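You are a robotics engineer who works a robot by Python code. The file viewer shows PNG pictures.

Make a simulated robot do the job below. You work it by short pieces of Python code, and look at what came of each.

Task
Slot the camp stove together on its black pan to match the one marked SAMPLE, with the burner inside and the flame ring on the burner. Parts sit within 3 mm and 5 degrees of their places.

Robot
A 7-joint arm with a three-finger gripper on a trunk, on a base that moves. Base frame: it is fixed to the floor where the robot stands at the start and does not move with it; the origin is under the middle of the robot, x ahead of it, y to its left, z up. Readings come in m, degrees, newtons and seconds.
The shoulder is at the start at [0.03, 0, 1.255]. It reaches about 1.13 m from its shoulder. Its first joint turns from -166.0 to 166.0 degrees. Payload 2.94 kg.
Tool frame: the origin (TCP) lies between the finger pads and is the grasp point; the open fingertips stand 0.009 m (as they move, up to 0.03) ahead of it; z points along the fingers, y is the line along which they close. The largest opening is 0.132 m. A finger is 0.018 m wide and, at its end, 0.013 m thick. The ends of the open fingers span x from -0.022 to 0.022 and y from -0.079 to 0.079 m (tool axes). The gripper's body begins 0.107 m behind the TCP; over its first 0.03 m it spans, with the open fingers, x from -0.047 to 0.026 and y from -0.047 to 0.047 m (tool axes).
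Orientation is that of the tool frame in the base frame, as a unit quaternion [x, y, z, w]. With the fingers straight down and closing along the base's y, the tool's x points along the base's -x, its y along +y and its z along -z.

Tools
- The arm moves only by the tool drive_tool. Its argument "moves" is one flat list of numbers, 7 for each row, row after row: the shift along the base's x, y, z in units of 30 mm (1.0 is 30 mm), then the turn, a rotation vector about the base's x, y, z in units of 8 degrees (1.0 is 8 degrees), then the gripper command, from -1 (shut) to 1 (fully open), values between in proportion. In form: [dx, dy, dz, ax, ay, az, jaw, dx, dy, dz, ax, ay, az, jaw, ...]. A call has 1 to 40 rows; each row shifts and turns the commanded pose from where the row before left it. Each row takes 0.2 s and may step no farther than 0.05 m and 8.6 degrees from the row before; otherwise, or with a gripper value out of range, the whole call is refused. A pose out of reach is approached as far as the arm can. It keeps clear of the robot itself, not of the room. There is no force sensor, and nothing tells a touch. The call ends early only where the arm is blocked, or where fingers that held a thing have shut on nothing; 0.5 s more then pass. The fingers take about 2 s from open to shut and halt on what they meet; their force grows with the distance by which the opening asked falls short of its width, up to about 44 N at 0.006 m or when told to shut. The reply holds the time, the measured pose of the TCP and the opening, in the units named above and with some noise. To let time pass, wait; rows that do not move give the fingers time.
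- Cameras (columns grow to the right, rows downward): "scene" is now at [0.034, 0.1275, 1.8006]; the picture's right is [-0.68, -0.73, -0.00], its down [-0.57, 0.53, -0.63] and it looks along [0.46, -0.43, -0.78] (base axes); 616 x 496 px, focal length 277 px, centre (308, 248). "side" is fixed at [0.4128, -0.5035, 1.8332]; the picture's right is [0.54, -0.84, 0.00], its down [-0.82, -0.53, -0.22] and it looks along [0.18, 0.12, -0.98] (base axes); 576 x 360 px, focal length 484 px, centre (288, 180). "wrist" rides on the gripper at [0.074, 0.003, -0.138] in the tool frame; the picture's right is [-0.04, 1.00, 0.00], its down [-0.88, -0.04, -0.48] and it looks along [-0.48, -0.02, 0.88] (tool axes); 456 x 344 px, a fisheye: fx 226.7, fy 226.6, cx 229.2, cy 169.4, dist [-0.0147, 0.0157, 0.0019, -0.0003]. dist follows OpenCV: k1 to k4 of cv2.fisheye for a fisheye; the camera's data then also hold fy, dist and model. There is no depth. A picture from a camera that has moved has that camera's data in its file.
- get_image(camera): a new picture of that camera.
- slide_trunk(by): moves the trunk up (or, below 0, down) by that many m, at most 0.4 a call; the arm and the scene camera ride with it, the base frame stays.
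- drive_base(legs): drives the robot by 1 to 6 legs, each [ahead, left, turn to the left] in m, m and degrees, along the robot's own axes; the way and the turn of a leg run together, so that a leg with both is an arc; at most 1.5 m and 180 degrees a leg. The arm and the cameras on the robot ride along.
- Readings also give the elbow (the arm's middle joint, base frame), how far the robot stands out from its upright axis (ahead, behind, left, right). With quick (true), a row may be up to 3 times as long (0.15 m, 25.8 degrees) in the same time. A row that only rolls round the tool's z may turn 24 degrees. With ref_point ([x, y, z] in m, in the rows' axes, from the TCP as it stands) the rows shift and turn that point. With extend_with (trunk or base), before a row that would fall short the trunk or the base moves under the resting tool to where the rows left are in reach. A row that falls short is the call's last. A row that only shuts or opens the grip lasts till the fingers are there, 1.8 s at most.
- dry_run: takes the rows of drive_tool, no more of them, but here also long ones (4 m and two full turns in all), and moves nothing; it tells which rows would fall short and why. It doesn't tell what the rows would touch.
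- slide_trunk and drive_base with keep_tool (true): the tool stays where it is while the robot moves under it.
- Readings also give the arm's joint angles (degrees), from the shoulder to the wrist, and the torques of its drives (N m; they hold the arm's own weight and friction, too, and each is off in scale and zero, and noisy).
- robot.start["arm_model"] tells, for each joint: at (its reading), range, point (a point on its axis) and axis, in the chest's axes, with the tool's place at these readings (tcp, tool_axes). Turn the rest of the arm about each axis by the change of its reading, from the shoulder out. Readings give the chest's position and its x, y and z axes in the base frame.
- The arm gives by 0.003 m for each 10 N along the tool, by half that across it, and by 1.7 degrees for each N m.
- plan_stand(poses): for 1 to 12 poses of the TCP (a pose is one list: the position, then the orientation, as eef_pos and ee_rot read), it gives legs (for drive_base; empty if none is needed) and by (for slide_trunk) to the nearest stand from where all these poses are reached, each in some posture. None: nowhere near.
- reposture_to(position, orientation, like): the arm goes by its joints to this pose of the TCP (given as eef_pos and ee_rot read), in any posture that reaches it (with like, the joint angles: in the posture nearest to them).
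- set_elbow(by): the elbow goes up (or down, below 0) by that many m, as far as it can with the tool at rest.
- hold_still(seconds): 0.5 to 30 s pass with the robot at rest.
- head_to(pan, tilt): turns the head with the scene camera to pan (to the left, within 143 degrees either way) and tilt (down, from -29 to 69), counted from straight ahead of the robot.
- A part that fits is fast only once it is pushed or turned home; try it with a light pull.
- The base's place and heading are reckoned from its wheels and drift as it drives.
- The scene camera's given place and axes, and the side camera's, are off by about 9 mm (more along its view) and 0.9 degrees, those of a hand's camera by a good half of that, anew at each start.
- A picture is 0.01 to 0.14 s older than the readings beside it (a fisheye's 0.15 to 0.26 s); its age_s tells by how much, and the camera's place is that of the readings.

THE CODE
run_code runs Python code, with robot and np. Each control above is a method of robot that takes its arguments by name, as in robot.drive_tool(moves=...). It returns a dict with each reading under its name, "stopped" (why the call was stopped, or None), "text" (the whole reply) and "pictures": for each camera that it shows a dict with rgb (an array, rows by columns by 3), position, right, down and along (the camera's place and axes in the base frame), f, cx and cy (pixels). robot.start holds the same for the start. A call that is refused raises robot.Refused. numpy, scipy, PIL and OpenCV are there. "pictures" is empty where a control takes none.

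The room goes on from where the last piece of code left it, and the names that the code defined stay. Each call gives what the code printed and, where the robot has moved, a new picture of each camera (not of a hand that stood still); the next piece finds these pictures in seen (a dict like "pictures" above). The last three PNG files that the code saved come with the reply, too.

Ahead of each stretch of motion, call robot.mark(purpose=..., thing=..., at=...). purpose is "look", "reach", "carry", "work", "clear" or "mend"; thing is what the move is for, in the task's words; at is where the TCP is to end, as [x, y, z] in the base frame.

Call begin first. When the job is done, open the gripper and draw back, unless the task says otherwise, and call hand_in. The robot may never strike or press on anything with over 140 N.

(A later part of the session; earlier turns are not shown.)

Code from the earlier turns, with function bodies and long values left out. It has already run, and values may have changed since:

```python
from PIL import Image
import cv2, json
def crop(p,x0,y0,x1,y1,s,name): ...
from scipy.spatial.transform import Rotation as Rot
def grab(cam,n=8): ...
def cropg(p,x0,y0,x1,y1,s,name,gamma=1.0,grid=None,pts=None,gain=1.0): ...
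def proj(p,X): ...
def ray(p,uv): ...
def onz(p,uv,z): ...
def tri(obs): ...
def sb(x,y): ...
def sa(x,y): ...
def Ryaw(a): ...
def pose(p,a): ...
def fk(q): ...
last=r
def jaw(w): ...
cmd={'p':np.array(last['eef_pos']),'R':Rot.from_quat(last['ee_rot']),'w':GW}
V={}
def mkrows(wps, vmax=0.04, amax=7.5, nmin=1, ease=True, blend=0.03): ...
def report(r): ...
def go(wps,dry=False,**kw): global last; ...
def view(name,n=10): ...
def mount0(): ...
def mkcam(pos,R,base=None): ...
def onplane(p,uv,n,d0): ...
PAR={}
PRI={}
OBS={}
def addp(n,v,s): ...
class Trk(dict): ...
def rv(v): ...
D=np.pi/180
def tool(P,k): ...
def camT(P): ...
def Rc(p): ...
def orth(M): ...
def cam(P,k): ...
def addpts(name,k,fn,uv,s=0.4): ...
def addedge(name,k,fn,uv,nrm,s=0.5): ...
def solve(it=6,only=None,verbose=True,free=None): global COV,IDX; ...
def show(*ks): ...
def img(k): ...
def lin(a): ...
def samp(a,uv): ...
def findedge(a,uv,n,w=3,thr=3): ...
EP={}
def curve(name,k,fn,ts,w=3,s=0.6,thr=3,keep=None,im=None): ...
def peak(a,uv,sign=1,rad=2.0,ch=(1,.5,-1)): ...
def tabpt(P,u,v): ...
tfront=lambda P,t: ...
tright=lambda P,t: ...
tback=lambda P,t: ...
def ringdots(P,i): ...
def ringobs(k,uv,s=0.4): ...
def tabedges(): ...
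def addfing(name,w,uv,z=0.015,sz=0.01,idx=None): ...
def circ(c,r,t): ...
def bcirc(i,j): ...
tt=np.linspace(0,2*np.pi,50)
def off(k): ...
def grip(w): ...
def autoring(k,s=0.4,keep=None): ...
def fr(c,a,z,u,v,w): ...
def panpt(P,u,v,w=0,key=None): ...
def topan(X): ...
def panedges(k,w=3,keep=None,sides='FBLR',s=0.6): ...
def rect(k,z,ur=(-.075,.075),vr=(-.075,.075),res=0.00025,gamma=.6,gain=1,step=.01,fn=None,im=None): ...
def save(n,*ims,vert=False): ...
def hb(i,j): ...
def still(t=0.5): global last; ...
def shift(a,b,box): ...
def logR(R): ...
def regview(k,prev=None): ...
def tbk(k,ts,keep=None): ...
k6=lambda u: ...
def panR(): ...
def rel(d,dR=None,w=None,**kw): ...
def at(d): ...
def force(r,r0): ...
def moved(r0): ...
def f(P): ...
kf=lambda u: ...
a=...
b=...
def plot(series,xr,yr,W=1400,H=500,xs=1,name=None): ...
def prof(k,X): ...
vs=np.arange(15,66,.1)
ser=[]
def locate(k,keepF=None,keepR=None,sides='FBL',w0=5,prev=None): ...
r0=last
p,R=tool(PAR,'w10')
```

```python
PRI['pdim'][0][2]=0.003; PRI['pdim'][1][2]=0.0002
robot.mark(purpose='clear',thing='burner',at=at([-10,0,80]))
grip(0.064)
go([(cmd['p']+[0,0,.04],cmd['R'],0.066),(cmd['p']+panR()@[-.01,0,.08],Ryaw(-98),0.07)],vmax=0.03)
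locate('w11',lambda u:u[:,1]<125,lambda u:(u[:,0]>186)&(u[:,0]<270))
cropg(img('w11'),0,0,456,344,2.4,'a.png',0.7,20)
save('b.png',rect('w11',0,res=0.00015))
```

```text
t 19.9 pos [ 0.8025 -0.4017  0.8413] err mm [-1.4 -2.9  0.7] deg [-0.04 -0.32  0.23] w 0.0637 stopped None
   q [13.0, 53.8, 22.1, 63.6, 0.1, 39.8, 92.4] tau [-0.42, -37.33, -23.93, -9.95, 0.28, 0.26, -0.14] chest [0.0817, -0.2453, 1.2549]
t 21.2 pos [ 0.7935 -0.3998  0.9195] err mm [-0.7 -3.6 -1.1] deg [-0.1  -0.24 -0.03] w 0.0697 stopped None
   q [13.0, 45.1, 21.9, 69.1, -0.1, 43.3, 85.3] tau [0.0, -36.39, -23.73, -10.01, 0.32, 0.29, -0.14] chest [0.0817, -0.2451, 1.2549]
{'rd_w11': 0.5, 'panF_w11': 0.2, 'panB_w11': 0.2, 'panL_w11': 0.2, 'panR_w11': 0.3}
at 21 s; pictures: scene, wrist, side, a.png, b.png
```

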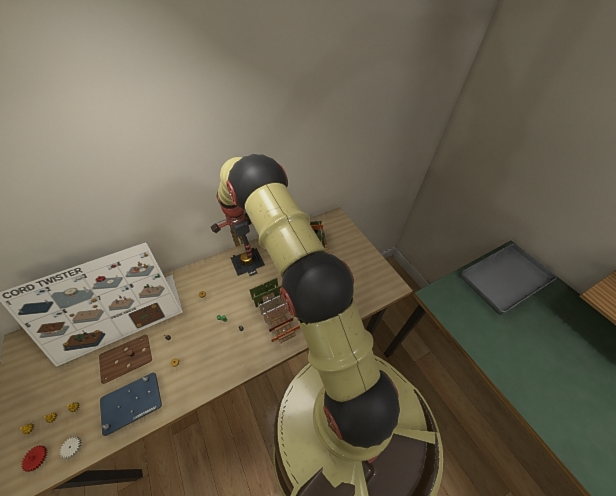

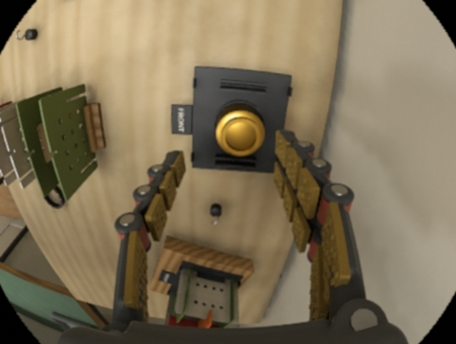

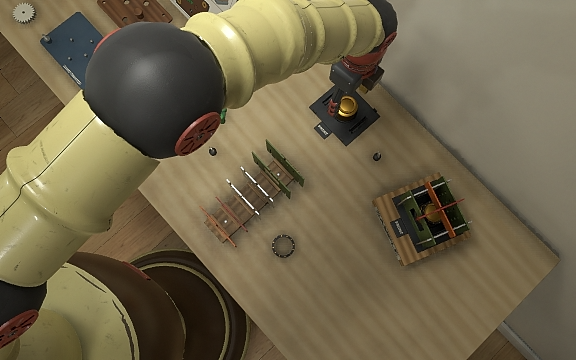

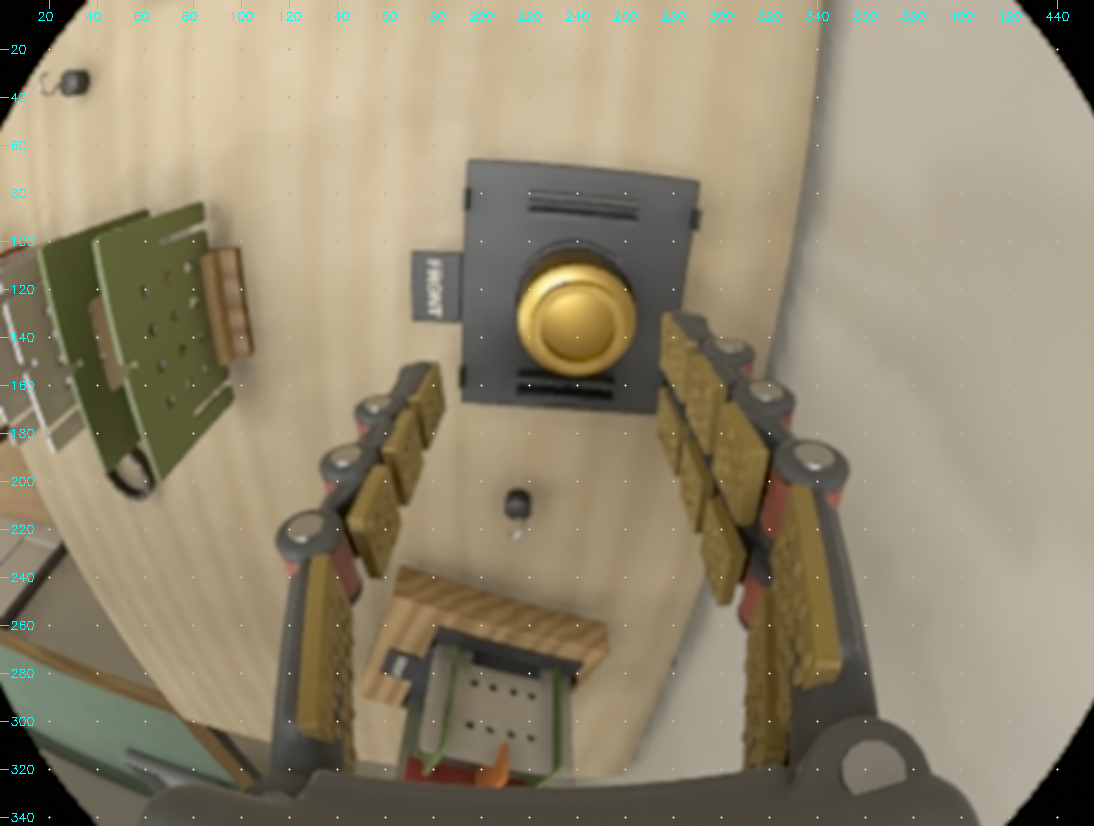

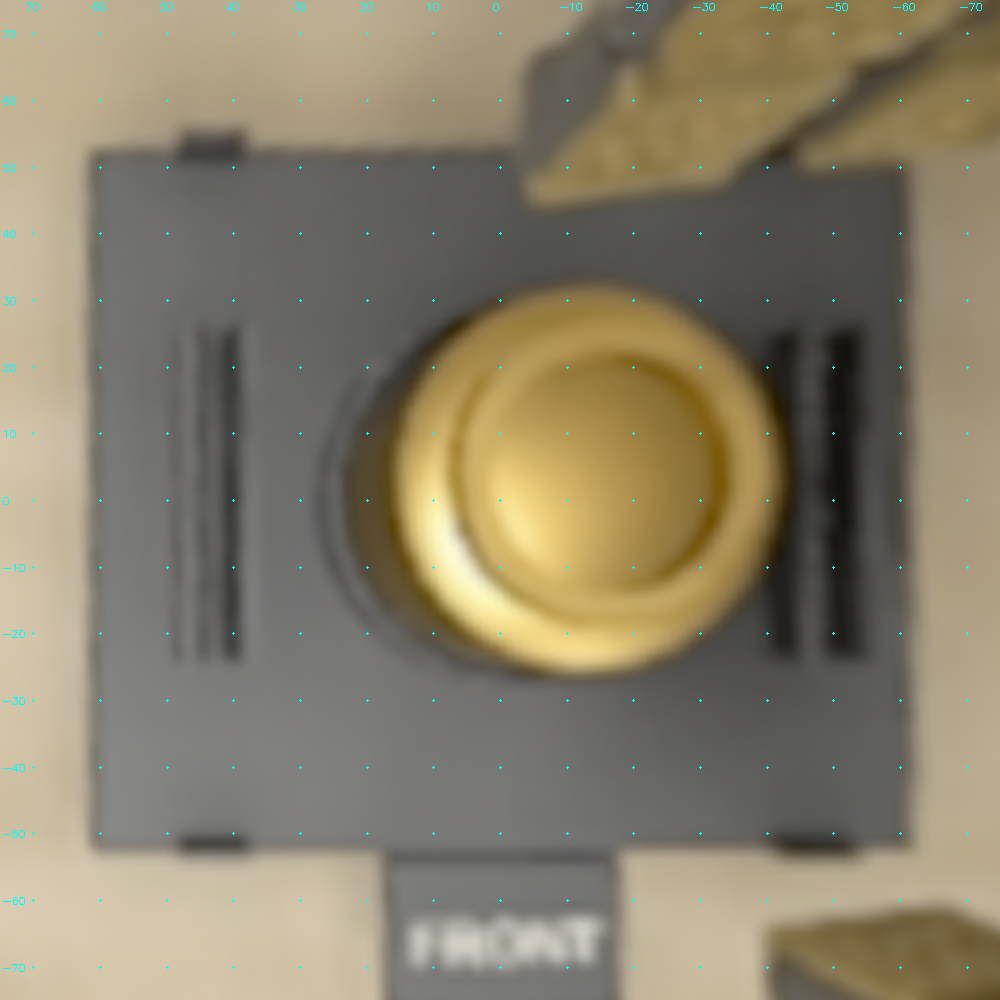

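```python
solve(verbose=False); show('table','pan','pdim','ring','mount','coff')
o=PAR['coff'][:3].copy()
tgt=np.array([*PAR['ring'][:2],0.865])
robot.mark(purpose='reach',thing='flame ring',at=list(tgt))
go([([0.68,-0.44,0.955],Ryaw(-82),0.068),([0.50,-0.455,0.945],Ryaw(-58),0.066),(tgt-o,Ryaw(-55),0.066)],blend=0.05)
q=view('w12'); regview('w12'); solve(verbose=False,it=2,free=['v_w12'])
cropg(img('w12'),0,0,456,344,2.4,'a.png',0.7,20)
cropg(img('w12'),190,105,270,185,10,'b.png',0.7,10,list(proj(cam(PAR,'w12'),ringdots(PAR,np.arange(12)))))
```

```text
table [ 0.2312 -0.8217  0.7993 -0.2463  0.5589] +- [0.0008 0.0009 0.0011 0.0014 0.0012]
pan [ 0.8036 -0.4021 -0.2657] +- [0.0005 0.0005 0.0021]
pdim [0.0528 0.0616 0.0029] +- [0.0001 0.0001 0.0002]
ring [ 0.4768 -0.4521  0.8107  0.0216  2.3109] +- [0.0005 0.0005 0.0012 0.0001 0.0033]
mount [ 0.0008 -0.0072  0.0076 -0.0085 -0.001   0.0002] +- [0.0004 0.0005 0.001  0.0028 0.0028 0.0013]
coff [-0.0005 -0.0027  0.0006 -0.0003 -0.003   0.003 ] +- [0.0006 0.0006 0.0006 0.0013 0.0013 0.0014]
t 24.7 pos [ 0.4781 -0.4516  0.8649] err mm [ 0.9 -2.2  0.5] deg [ 0.05 -0.15 -0.03] w 0.0667 stopped None
   q [29.5, 20.4, 42.4, 105.1, 1.0, 11.8, 24.8] tau [-0.61, -23.19, -17.14, -4.09, 0.16, 0.32, -0.07] chest [0.0793, -0.2452, 1.255]
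at 25 s; pictures: scene, wrist, side, a.png, b.png
```

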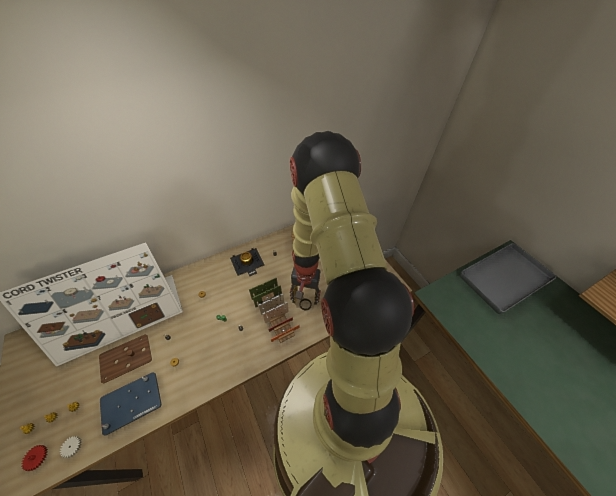

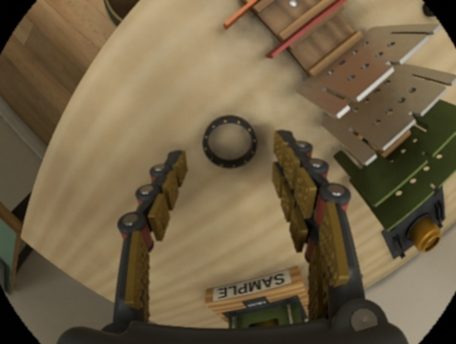

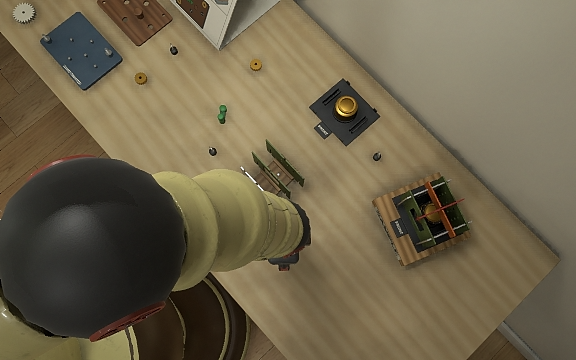

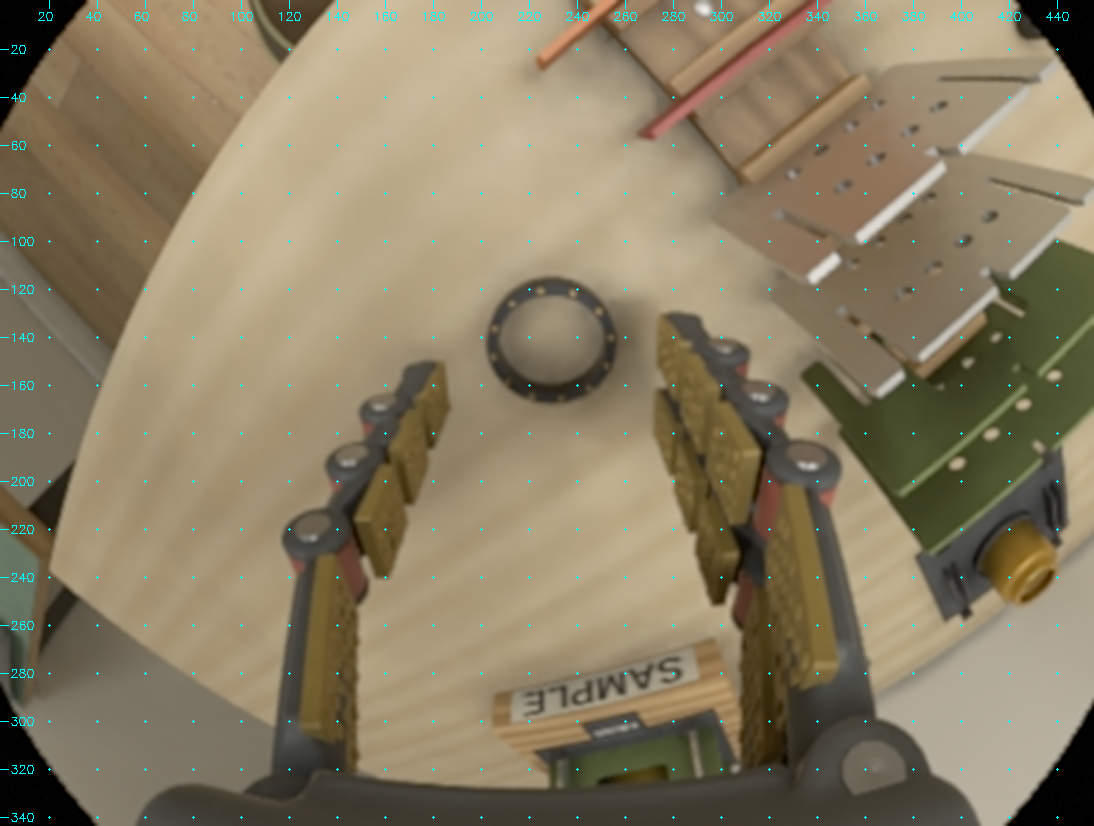

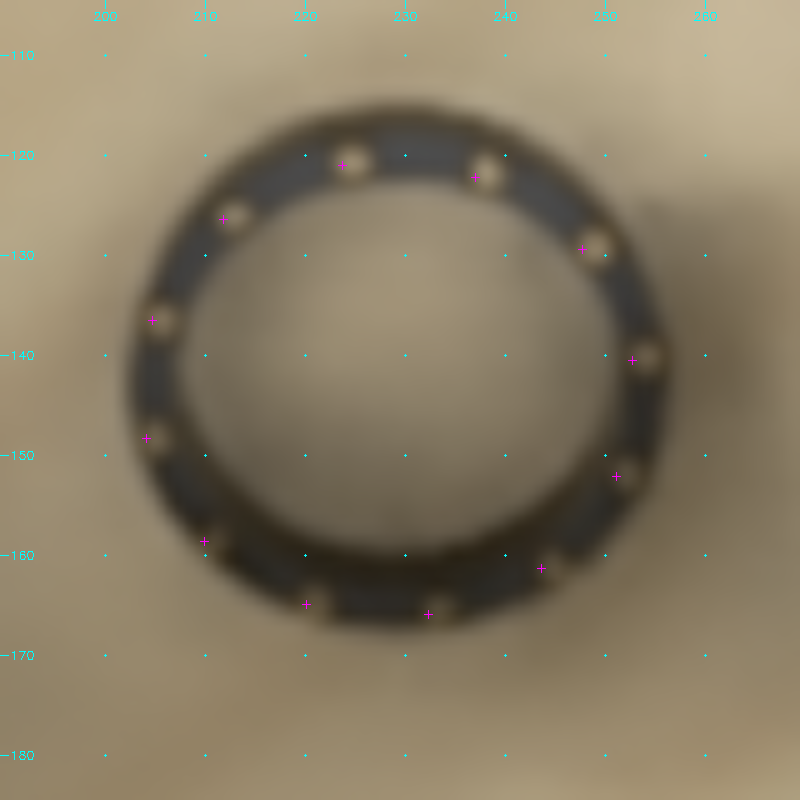

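```python
d=np.array([(353,162),(486,173),(596,247),(646,357),(627,476),(552,568),(440,612),(317,604),(215,541),(157,438),(162,320),(234,216)])/10+[189.5,104.5]
ringobs('w12',d)
curve('tf_w12','w12',tfront,np.arange(.02,.6,.02),w=3); curve('tr_w12','w12',tright,np.arange(.02,.5,.02),w=3,keep=lambda u:(u[:,0]<108))
solve(verbose=False)
addp('rdim',[0.0235,0.0197,0.0005],[.002,.002,.0005])
def rc(i,top): return lambda P,t:circ([P['ring'][0],P['ring'][1],P['ring'][2]-P['rdim'][2] if top else P['table'][2]],P['rdim'][i],t)
for it in range(2):
  for k in ['w12','w4','w3']:
    c=cam(PAR,k)['position']-PAR['ring'][:3]; a0=np.arctan2(c[1],c[0]); n=a0+np.radians(np.arange(-70,71,14)); f_=n+np.pi
    curve('rgo0'+k,k,rc(0,0),n,w=1.5); curve('rgo1'+k,k,rc(0,1),f_,w=1.5); curve('rgi1'+k,k,rc(1,1),n,w=1.5); curve('rgi0'+k,k,rc(1,0),f_,w=1.5)
  solve(verbose='rg' if it else False)
show('ring','rdim','table')
def intool(k,X): p,R=tool(PAR,k); return (np.asarray(X)-p)@R
print('ring in tool',intool('w12',PAR['ring'][:3])*1000, off('w12')[0]*1000)
addfing('w5',0.0473,[(195.5,149.6),(259.3,129.3)],0.029,0.003,idx=[0,2]); solve(verbose='fg'); show('tip_w5','tip_w3')
cropg(img('w12'),375,180,455,265,12,'a.png',0.6,10)
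cropg(img('w12'),290,15,456,175,6.5,'b.png',0.8,10)
cropg(img('w4'),365,272,435,330,14,'c.png',0.5,10)
```

```text
{'rgo0w12': 0.1, 'rgo1w12': 0.4, 'rgi1w12': 1.0, 'rgi0w12': 0.3, 'rgo0w4': 0.4, 'rgo1w4': 0.3, 'rgi1w4': 0.8, 'rgi0w4': 0.4, 'rgo0w3': 0.1, 'rgo1w3': 0.4, 'rgi1w3': 1.1, 'rgi0w3': 0.3}
ring [ 0.477  -0.4519  0.81    0.0217  2.3118] +- [0.0005 0.0005 0.0011 0.0001 0.0029]
rdim [0.0238 0.0197 0.0003] +- [0.0001 0.0001 0.0003]
table [ 0.2313 -0.8214  0.7997 -0.2464  0.5588] +- [0.0007 0.0009 0.0011 0.0014 0.0012]
ring in tool [ 0.101   0.0386 54.5714] [-0.3216 -2.6191  0.1538]
{'fg_open': 0.9, 'fg_w2': 0.3, 'fg_w3': 0.6, 'fg_w5': 1.7}
tip_w5 [ 0.0274  0.0474 -0.0004] +- [0.0012 0.0004 0.0002]
tip_w3 [0.0257 0.0768 0.0002] +- [0.001  0.0003 0.0002]
at 25 s; pictures: a.png, b.png, c.png
```

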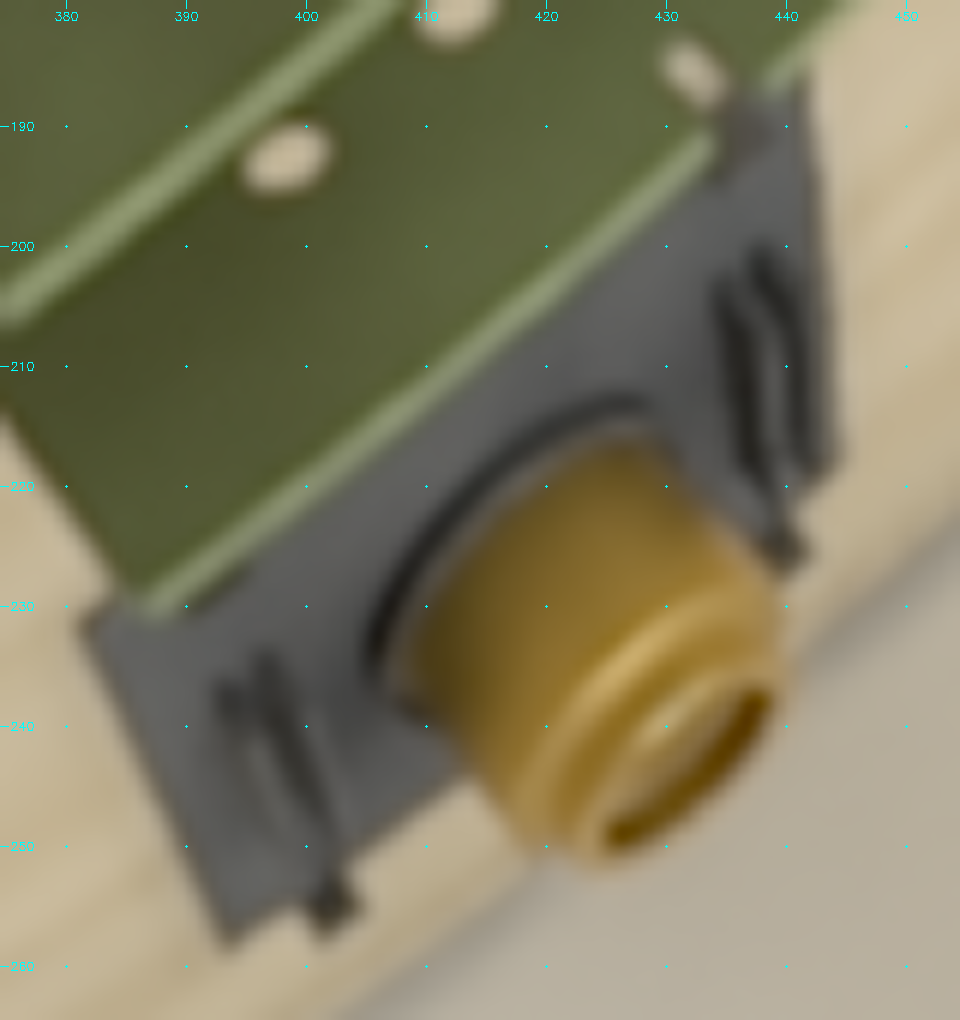

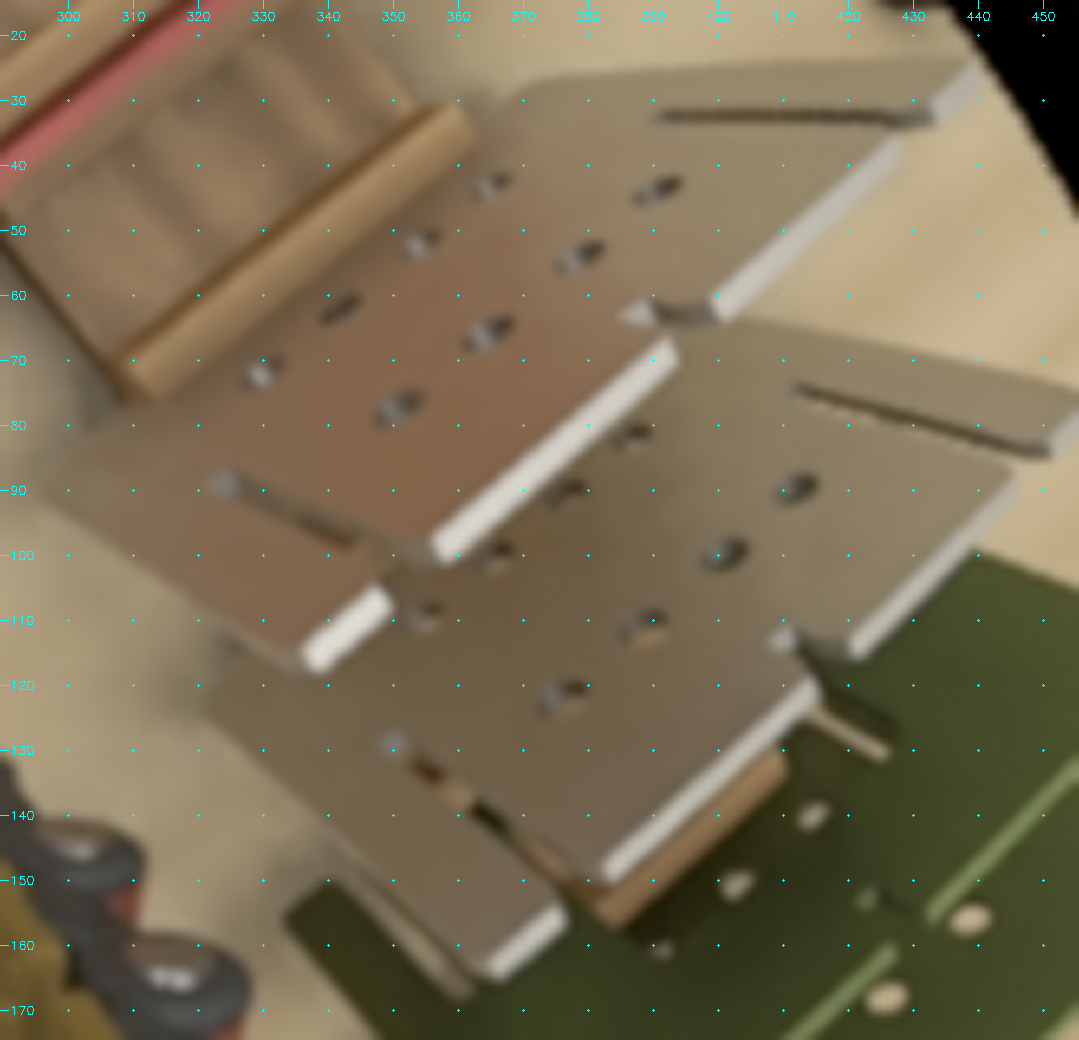

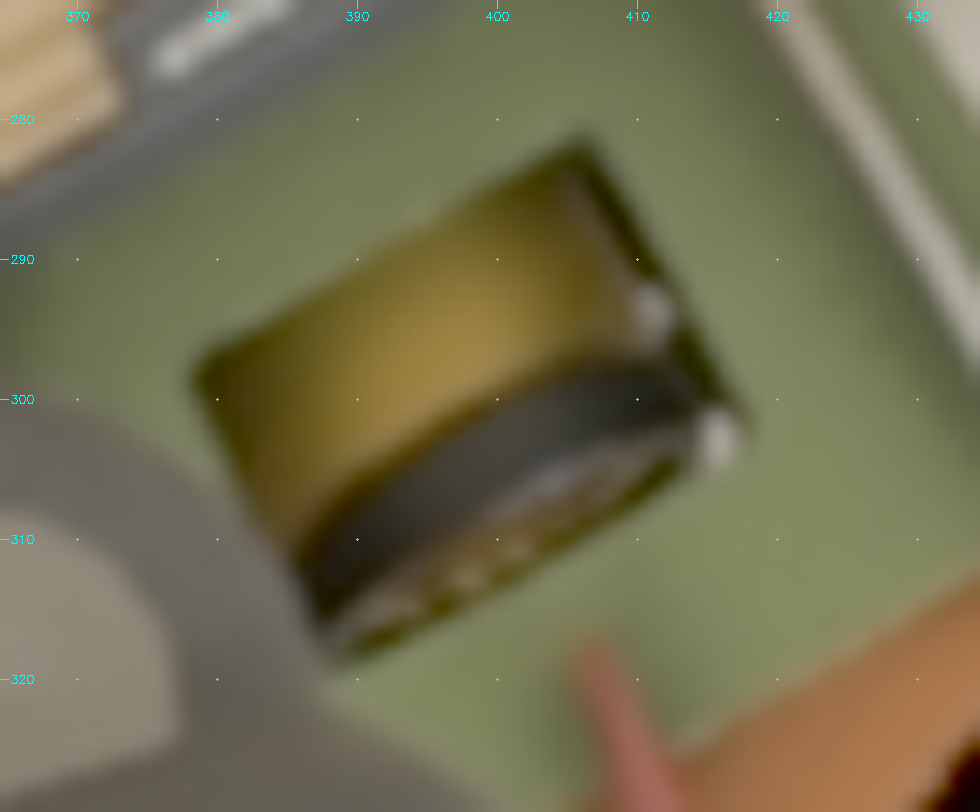

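```python
del OBS['fg_w5']
robot.mark(purpose='reach',thing='flame ring',at=at([0,0,-32.4]))
r0=last
rel([0,0,-32.4],w=0.060,vmax=0.016)
print(moved(r0),force(last,r0))
grip(0.043); print(moved(r0),force(last,r0))
q=view('w13'); regview('w13','w12'); solve(verbose=False,it=2,free=['v_w13'])
cropg(img('w13'),170,110,290,210,9,'b.png',0.7,10,list(proj(cam(PAR,'w13'),ringdots(PAR,np.arange(12)))))
```

```text
t 25.9 pos [ 0.4782 -0.4513  0.8325] err mm [ 1.  -1.9  0.5] deg [ 0.21  0.15 -0.18] w 0.0597 stopped None
   q [29.5, 24.3, 43.8, 102.4, 1.2, 9.4, 24.6] tau [-0.58, -24.37, -15.96, -3.23, 0.19, 0.16, -0.05] chest [0.0796, -0.2454, 1.255]
[  0.02   0.32 -32.4 ] [ 0.8 -0.1 -0.6]
t 27.2 pos [ 0.478  -0.4515  0.8323] err mm [ 0.8 -2.1  0.3] deg [-0.11 -0.2  -0.03] w 0.0467 stopped None
   q [29.5, 24.2, 44.0, 102.6, 0.7, 8.8, 25.1] tau [-0.34, -23.59, -17.01, -3.6, 0.24, 0.32, -0.11] chest [0.0795, -0.2453, 1.255]
[ -0.12   0.07 -32.6 ] [ 0.6  0.3 -0.9]
at 27 s; pictures: scene, wrist, side, b.png
```

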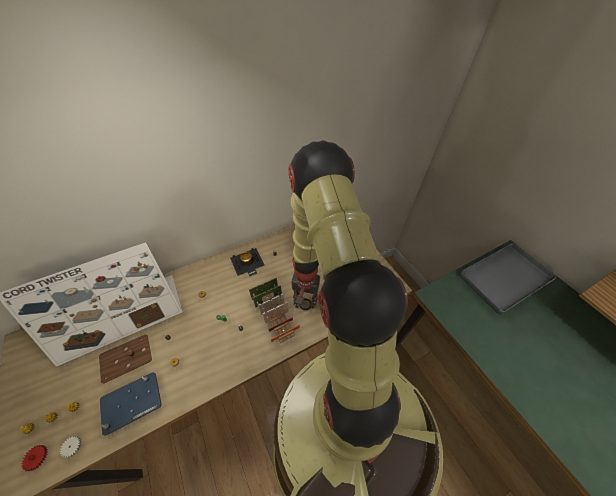

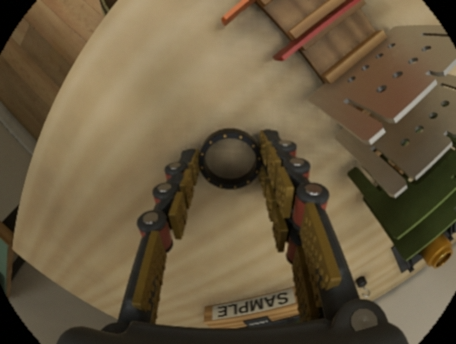

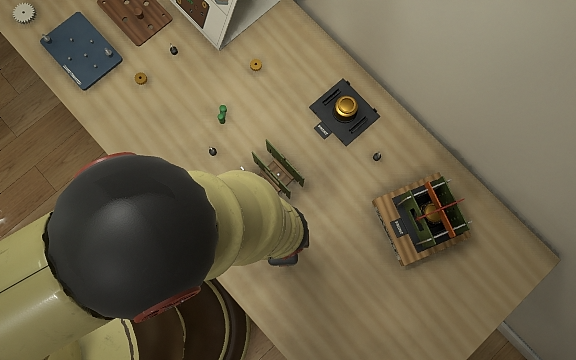

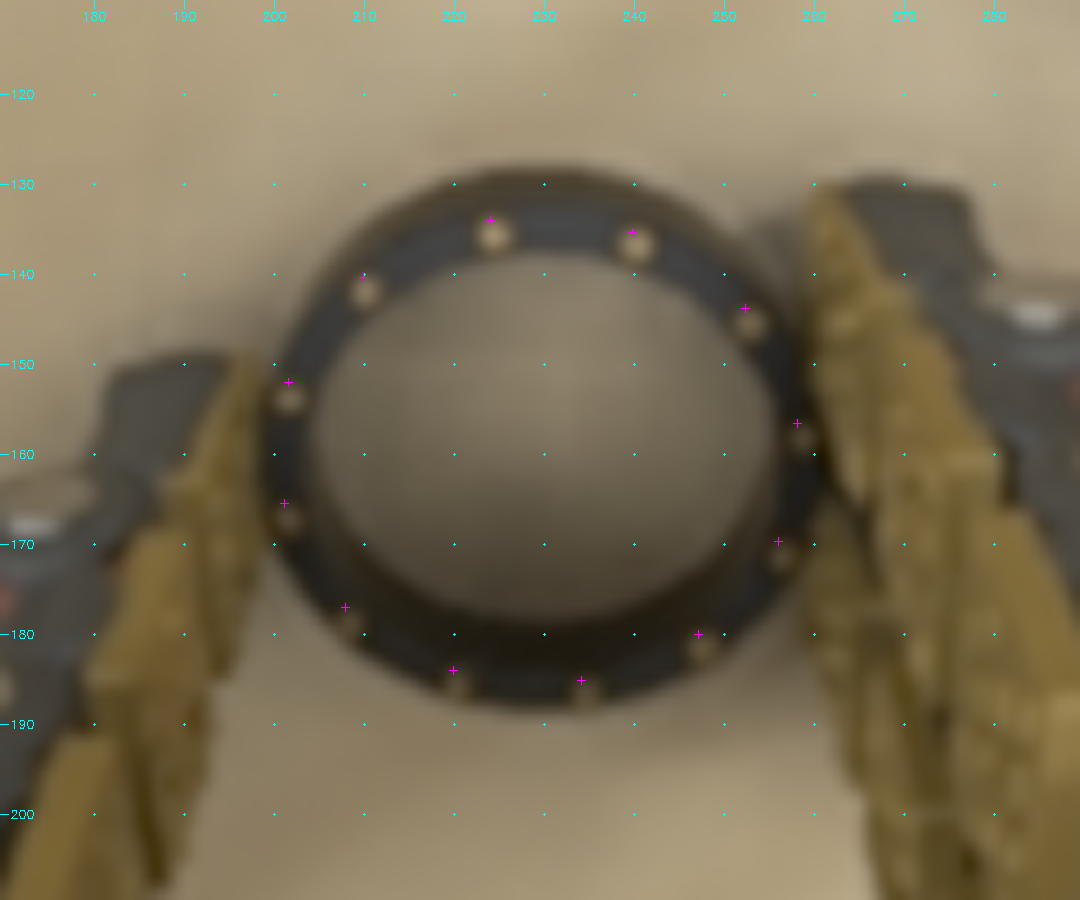

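```python
o=off('w11')[0]
tgt=np.array([*PAR['pan'][:2],0.900])
robot.mark(purpose='carry',thing='flame ring',at=list(tgt))
YP=PAR['pan'][2]/D
def Rcmd(a): return Rot.from_rotvec(-PAR['coff'][3:])*Ryaw(a)
go([([0.485,-0.455,0.95],Ryaw(-50),0.043),([0.77,-0.405,0.95],Rcmd(YP-2),0.043),(tgt-o,Rcmd(YP),0.043)],blend=0.05)
q=view('w14'); regview('w14'); solve(verbose=False,it=2,free=['v_w14'])
cropg(img('w14'),0,0,456,344,2.4,'a.png',0.7,20)
cropg(img('w14'),160,70,300,200,8,'b.png',0.7,10)
```

```text
t 30.6 pos [ 0.8053 -0.3999  0.9034] err mm [ 0.6 -2.   2.8] deg [ 0.34 -0.1   0.11] w 0.0467 stopped None
   q [12.9, 48.0, 22.4, 64.8, 0.4, 44.5, 2.3] tau [-0.43, -37.01, -23.78, -9.86, 0.32, 0.3, -0.14] chest [0.0813, -0.2454, 1.2547]
at 31 s; pictures: scene, wrist, side, a.png, b.png
```

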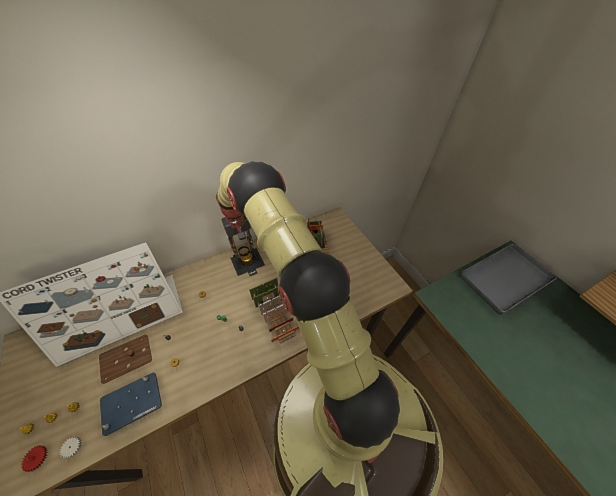

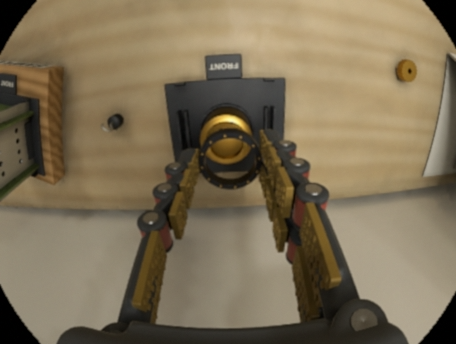

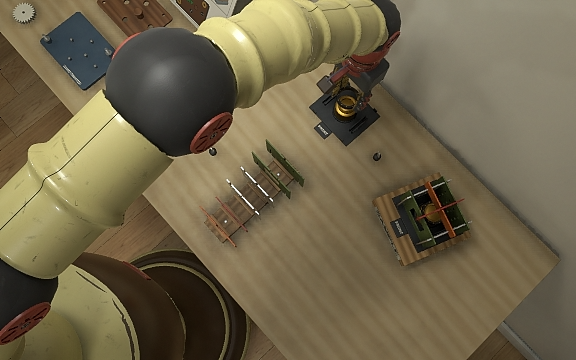

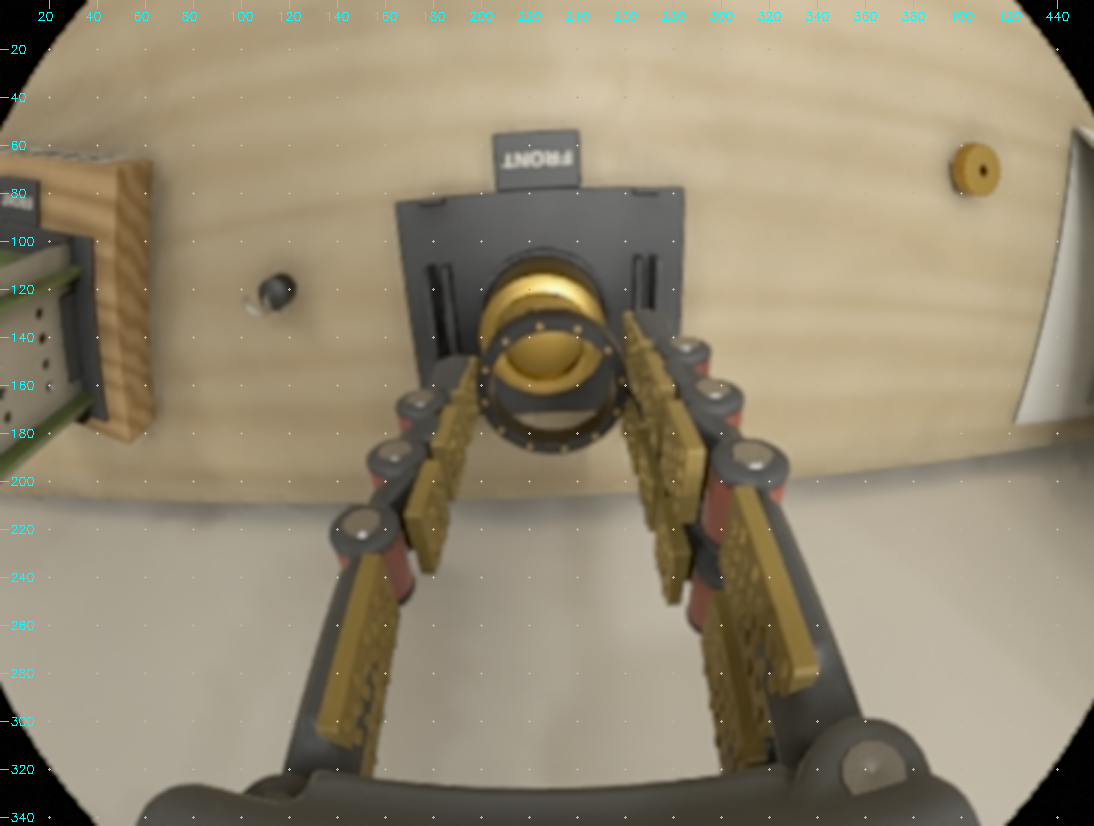

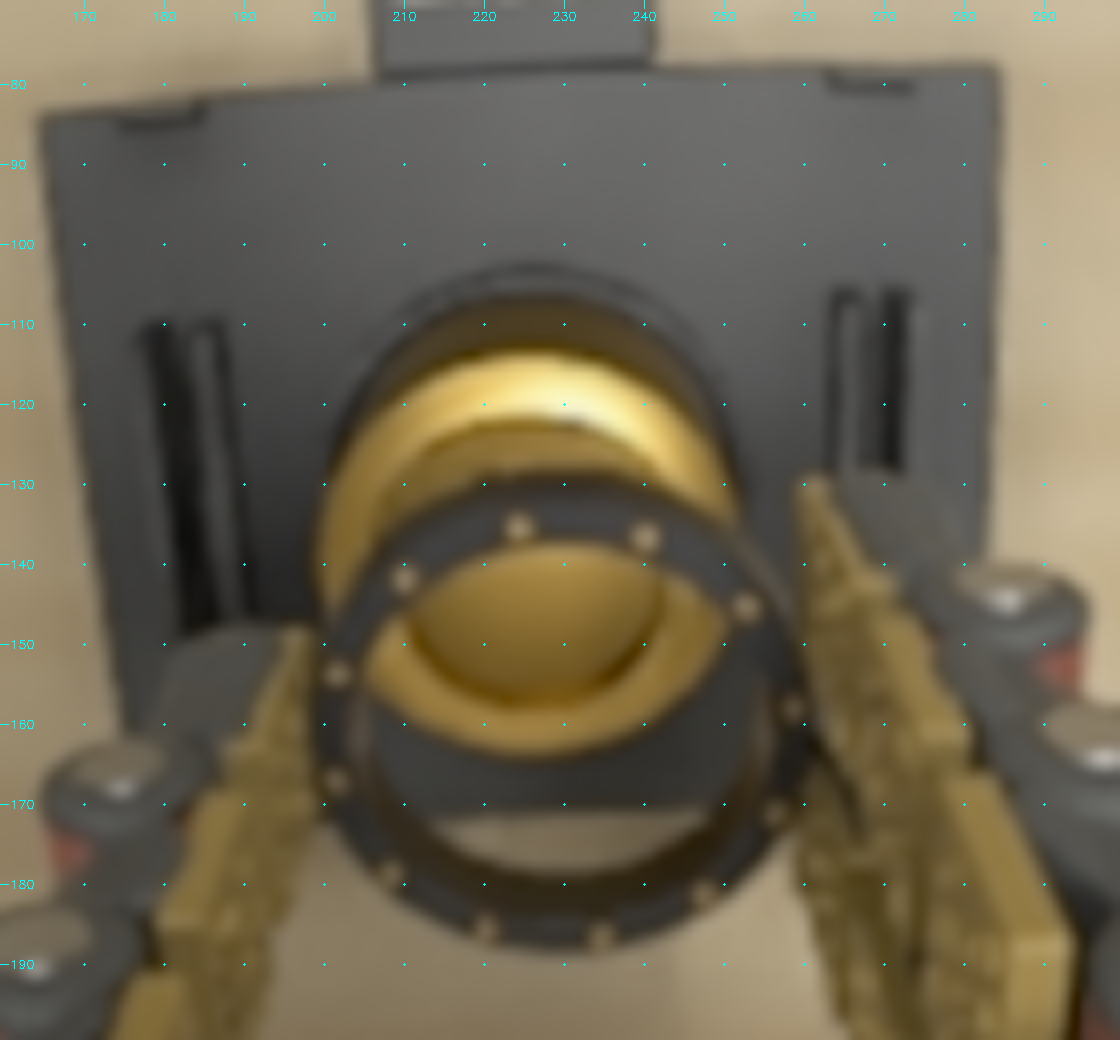

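```python
import itertools
def hullmask(m,c,pts):
    uv=proj(c,np.array(pts)); cv2.fillConvexPoly(m,cv2.convexHull(np.round(uv).astype(np.int32)),1)
def boxpts(xr,yr,zr,n=4): return np.array(list(itertools.product(np.linspace(*xr,n),np.linspace(*yr,n),np.linspace(*zr,n))))
def fmask(w,extra=()):
    m=np.zeros((344,456),np.uint8); c=cam(PAR,'T'); zt=np.interp(w,[0,.03,.05,.077,.1016,.1324],[.029,.031,.031,.028,.022,.01])
    for sg,hx,base in [(-1,.0095,[(105,330),(160,330)]),(1,.022,[(295,330),(375,330)])]:
        hullmask(m,c,boxpts((-hx,hx),(sg*w/2,sg*(w/2+.014)),(zt,zt-.028)))
        b=boxpts((-hx-.001,hx+.003),(sg*w/2,sg*(w/2+.021)),(zt-.02,zt-.085)); hullmask(m,c,b)
        uv=np.vstack([proj(c,boxpts((-hx,hx),(sg*w/2,sg*(w/2+.021)),(zt-.08,zt-.085))),base]); cv2.fillConvexPoly(m,cv2.convexHull(np.round(uv).astype(np.int32)),1)
    m[318:]=1
    for e in extra: hullmask(m,c,e)
    Y,X=np.mgrid[:344,:456]; m[np.hypot(X-229,Y-170)>250]=1
    return m
def keeper(m,d=3):
    m=cv2.dilate(m,cv2.getStructuringElement(cv2.MORPH_ELLIPSE,(2*d+1,2*d+1)))
    return lambda u:m[np.clip(np.round(u[:,1]).astype(int),0,343),np.clip(np.round(u[:,0]).astype(int),0,455)]==0
addp('hr',[0,0,0.022,0,0,0],[.003,.002,.003,.5*D,1*D,1])
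def hrpt(P,X): h=P['hr']; return X@(rv([h[3],h[4],0])).T+h[:3]
dd=np.array([(519,527),(646,537),(747,606),(792,707),(774,814),(704,894),(600,936),(486,929),(390,875),(337,780),(338,674),(404,578)])/8+[159.5,69.5]
X=onz(cam(PAR,'T'),dd,0.022); an=np.arctan2(*(X-X.mean(0))[:,1::-1].T); print(np.degrees(an)); PAR['hr'][5]=an[0]
addpts('hr_d','T',lambda P:hrpt(P,circ([0,0,0],P['ring'][3],P['hr'][5]+np.arange(12)*30*D)),dd,0.3)
OBS['hr_z']=lambda P:np.array([(tool(P,'w13')[0][2]-P['hr'][2]-P['ring'][2])/0.0003])
curve('tf_w13','w13',tfront,np.arange(.02,.6,.02),w=3); curve('tr_w13','w13',tright,np.arange(.02,.5,.02),w=3,keep=lambda u:(u[:,0]<108))
addp('bp',[0.0005,-0.0004],[.0007,.0007])
def bp(i,j): return lambda P,t:panpt(P,P['bp'][0]+P['bdim'][i]*np.cos(t),P['bp'][1]+P['bdim'][i]*np.sin(t),P['bdim'][j] if j is not None else 0)
def ringmask():
    m=np.zeros((344,456),np.uint8); c=cam(PAR,'T')
    hullmask(m,c,np.vstack([hrpt(PAR,circ([0,0,z],.024,tt)) for z in(0,.01)]))
    a=np.zeros_like(m); b=np.zeros_like(m); hullmask(a,c,hrpt(PAR,circ([0,0,0],.0197,tt))); hullmask(b,c,hrpt(PAR,circ([0,0,.01],.0197,tt))); m[(a&b)>0]=0; return m
solve(verbose=False,free=['hr'])
kr=keeper(fmask(.0467)|ringmask(),2)
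for n in ['hb2','hb2w2','hb2w3']: OBS.pop(n)
curve('hb2','T',hb(2,3),np.radians(np.r_[np.arange(140,221,10),np.arange(-70,71,10)]),im='w7',w=1.5,s=.4)
def burnedges(k,keep=None,w=2):
    c=topan(cam(PAR,k)['position']); a0=np.degrees(np.arctan2(c[1],c[0]))
    curve('bp1'+k,k,bp(0,1),np.radians(a0+np.arange(-100,101,10)),w=w,s=.8,keep=keep)
    curve('bp3'+k,k,bp(4,3),np.radians(a0+np.arange(70,291,10)),w=w,s=.4,keep=keep)
    curve('bp2'+k,k,bp(2,3),np.radians(a0+(np.arange(165,196,10) if c[2]>.21 else np.arange(140,221,10))),w=w,s=.4,keep=keep)
for w in (4,2):
    panedges('w14',w,keep=kr); solve(verbose=False,free=['v_w14'])
for w in (2,1.5):
    burnedges('w14',kr,w); burnedges('w11',None,w); OBS.pop('bp2w11',None); solve(verbose='bp' if w<2 else False)
show('hr','bp','bdim','mount','pan','pdim','table')
def ringstate(k):
    p,R=tool(PAR,k); X=topan(p+R@hrpt(PAR,np.array([0,0,.0103]))); print('ring bottom rel neck top',(X-[*PAR['bp'],PAR['bdim'][3]])*1000,'axis',np.degrees(panR().T@R@rv([*PAR['hr'][3:5],0])[:,2])[:2],'off',off(k)[0]*1000)
ringstate('w14')
cropg(img('w14'),160,70,300,200,8,'b.png',0.7,10,[proj(cam(PAR,'w14'),bp(i,j)(PAR,tt)) for i,j in [(0,1),(2,3),(4,3)]]+[e for n,(k,E) in EP.items() if k=='w14' for e in E])
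save('a.png',rect('w14',0,res=0.00015,gain=2.2,gamma=.8))
```

```text
[  -7.3263   22.4666   52.5513   82.1961  112.7484  142.2514  172.3592 -157.555  -128.1277  -97.6534  -68.0113  -37.5768]
{'bp1w14': 0.4, 'bp3w14': 0.5, 'bp2w14': 1.3, 'bp1w11': 0.3, 'bp3w11': 0.4}
hr [-0.0012  0.0003  0.022   0.0035 -0.0081 -0.1324] +- [0.0003 0.0002 0.001  0.0072 0.0095 0.0038]
bp [ 0.0004 -0.0005] +- [0.0002 0.0002]
bdim [0.024  0.0329 0.0193 0.0421 0.015 ] +- [0.0001 0.0005 0.0001 0.0004 0.0001]
mount [ 0.0007 -0.0072  0.0078 -0.0102 -0.0006  0.0003] +- [0.0003 0.0005 0.0009 0.0026 0.0026 0.0013]
pan [ 0.8037 -0.4019 -0.2652] +- [0.0004 0.0004 0.002 ]
pdim [0.0526 0.0614 0.003 ] +- [0.0001 0.0001 0.0002]
table [ 0.2313 -0.8214  0.7999 -0.2465  0.5588] +- [0.0007 0.0009 0.0011 0.0013 0.0011]
ring bottom rel neck top [ 1.4163  3.2878 24.3656] axis [0.3605 0.0774] off [ 0.217  -1.7901  1.0689]
at 31 s; pictures: b.png, a.png
```

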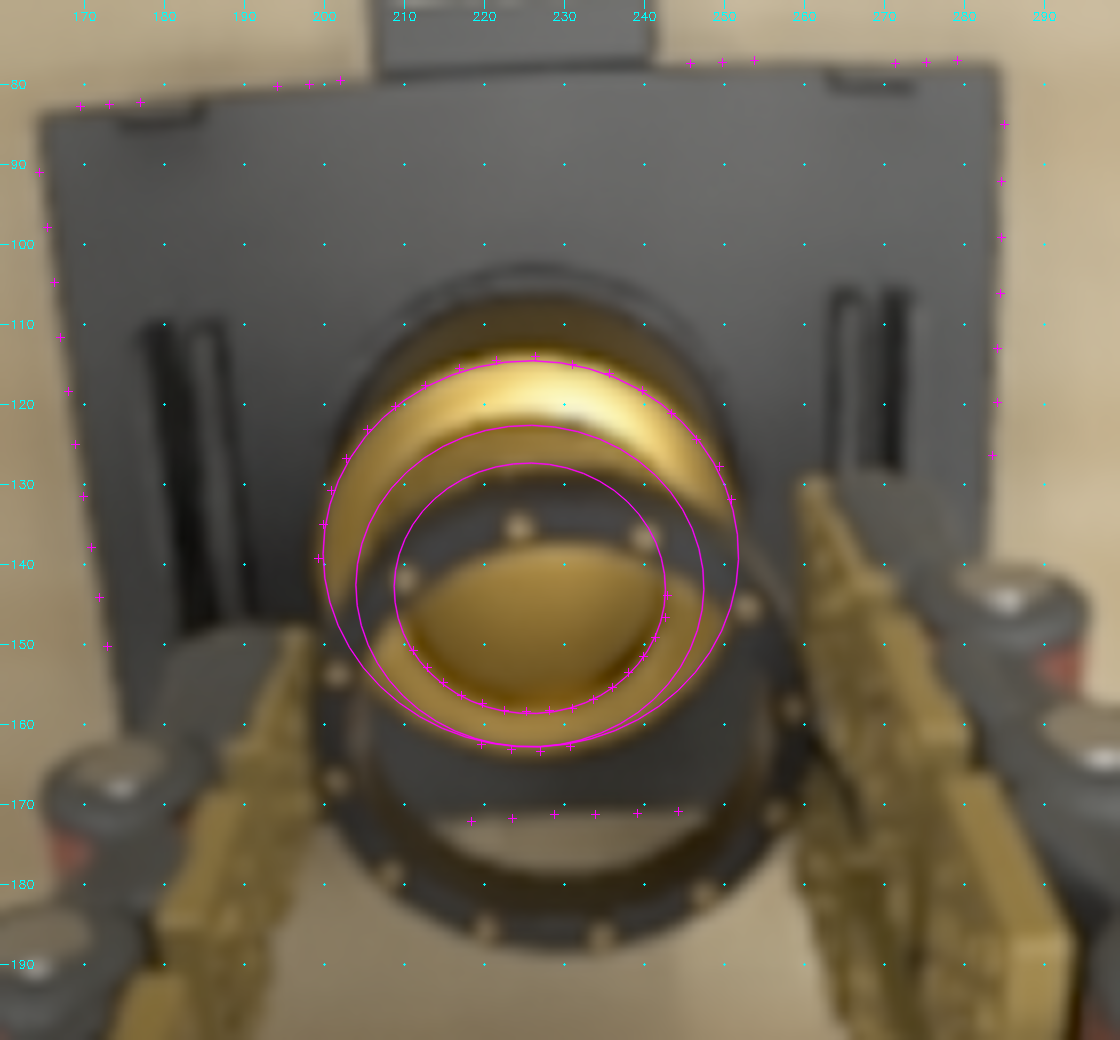

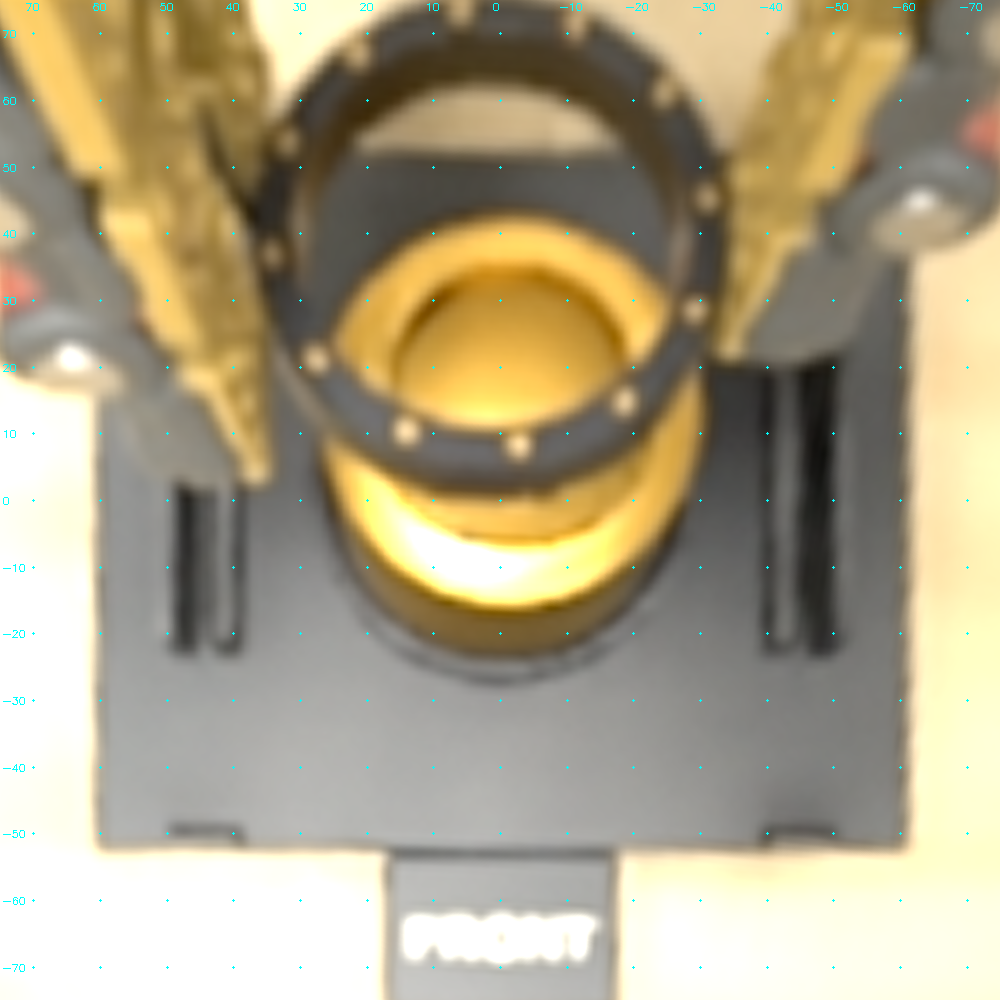

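```python
print(OBS['hr_d'](PAR).reshape(-1,2).T*.3, OBS['hr_z'](PAR))
r0=last
robot.mark(purpose='carry',thing='flame ring',at=at([-1.2,-2.9,-21.4]))
rel([-1.2,-2.9,-21.4],vmax=0.01,nmin=3); print(moved(r0),force(last,r0))
def locring(k):
    q=view(k); regview(k); solve(verbose=False,it=2,free=['v_'+k])
    for w in (4,2):
        panedges(k,w,keep=kr); solve(verbose=False,free=['v_'+k])
    burnedges(k,kr,1.5); solve(verbose=k,free=['v_'+k]); ringstate(k)
    cropg(img(k),160,70,300,200,8,'b.png',0.7,10,[proj(cam(PAR,k),bp(i,j)(PAR,tt)) for i,j in [(0,1),(2,3),(4,3)]]+list(dd))
locring('w15')
```

```text
[[-0.0611 -0.1305 -0.1982 -0.0605  0.0885  0.0154 -0.029   0.0754  0.0838 -0.1406  0.1845  0.1844]
 [ 0.1305  0.1557 -0.054   0.0269 -0.1552  0.1542  0.0665 -0.0661 -0.3039  0.0197 -0.1877  0.081 ]] [0.4977]
t 32.0 pos [ 0.8045 -0.4026  0.879 ] err mm [ 1.7 -2.2 -0.2] deg [0.25 0.03 0.11] w 0.0467 stopped None
   q [13.2, 50.0, 22.8, 63.8, 0.4, 43.2, 2.0] tau [-0.23, -37.36, -24.28, -9.9, 0.23, 0.37, -0.04] chest [0.0814, -0.2454, 1.2547]
[ -0.06  -2.82 -24.4 ] [ 0.3  0.4 -0.8]
{'rd_w15': 0.5, 'panF_w15': 0.3, 'panL_w15': 0.5, 'panR_w15': 0.3, 'bp1w15': 0.2, 'bp3w15': 1.9, 'bp2w15': 0.9}
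ring bottom rel neck top [ 1.1858 -0.3561  0.9008] axis [0.3539 0.0232] off [ 0.9693 -2.7339 -0.9955]
at 32 s; pictures: scene, wrist, side, b.png
```

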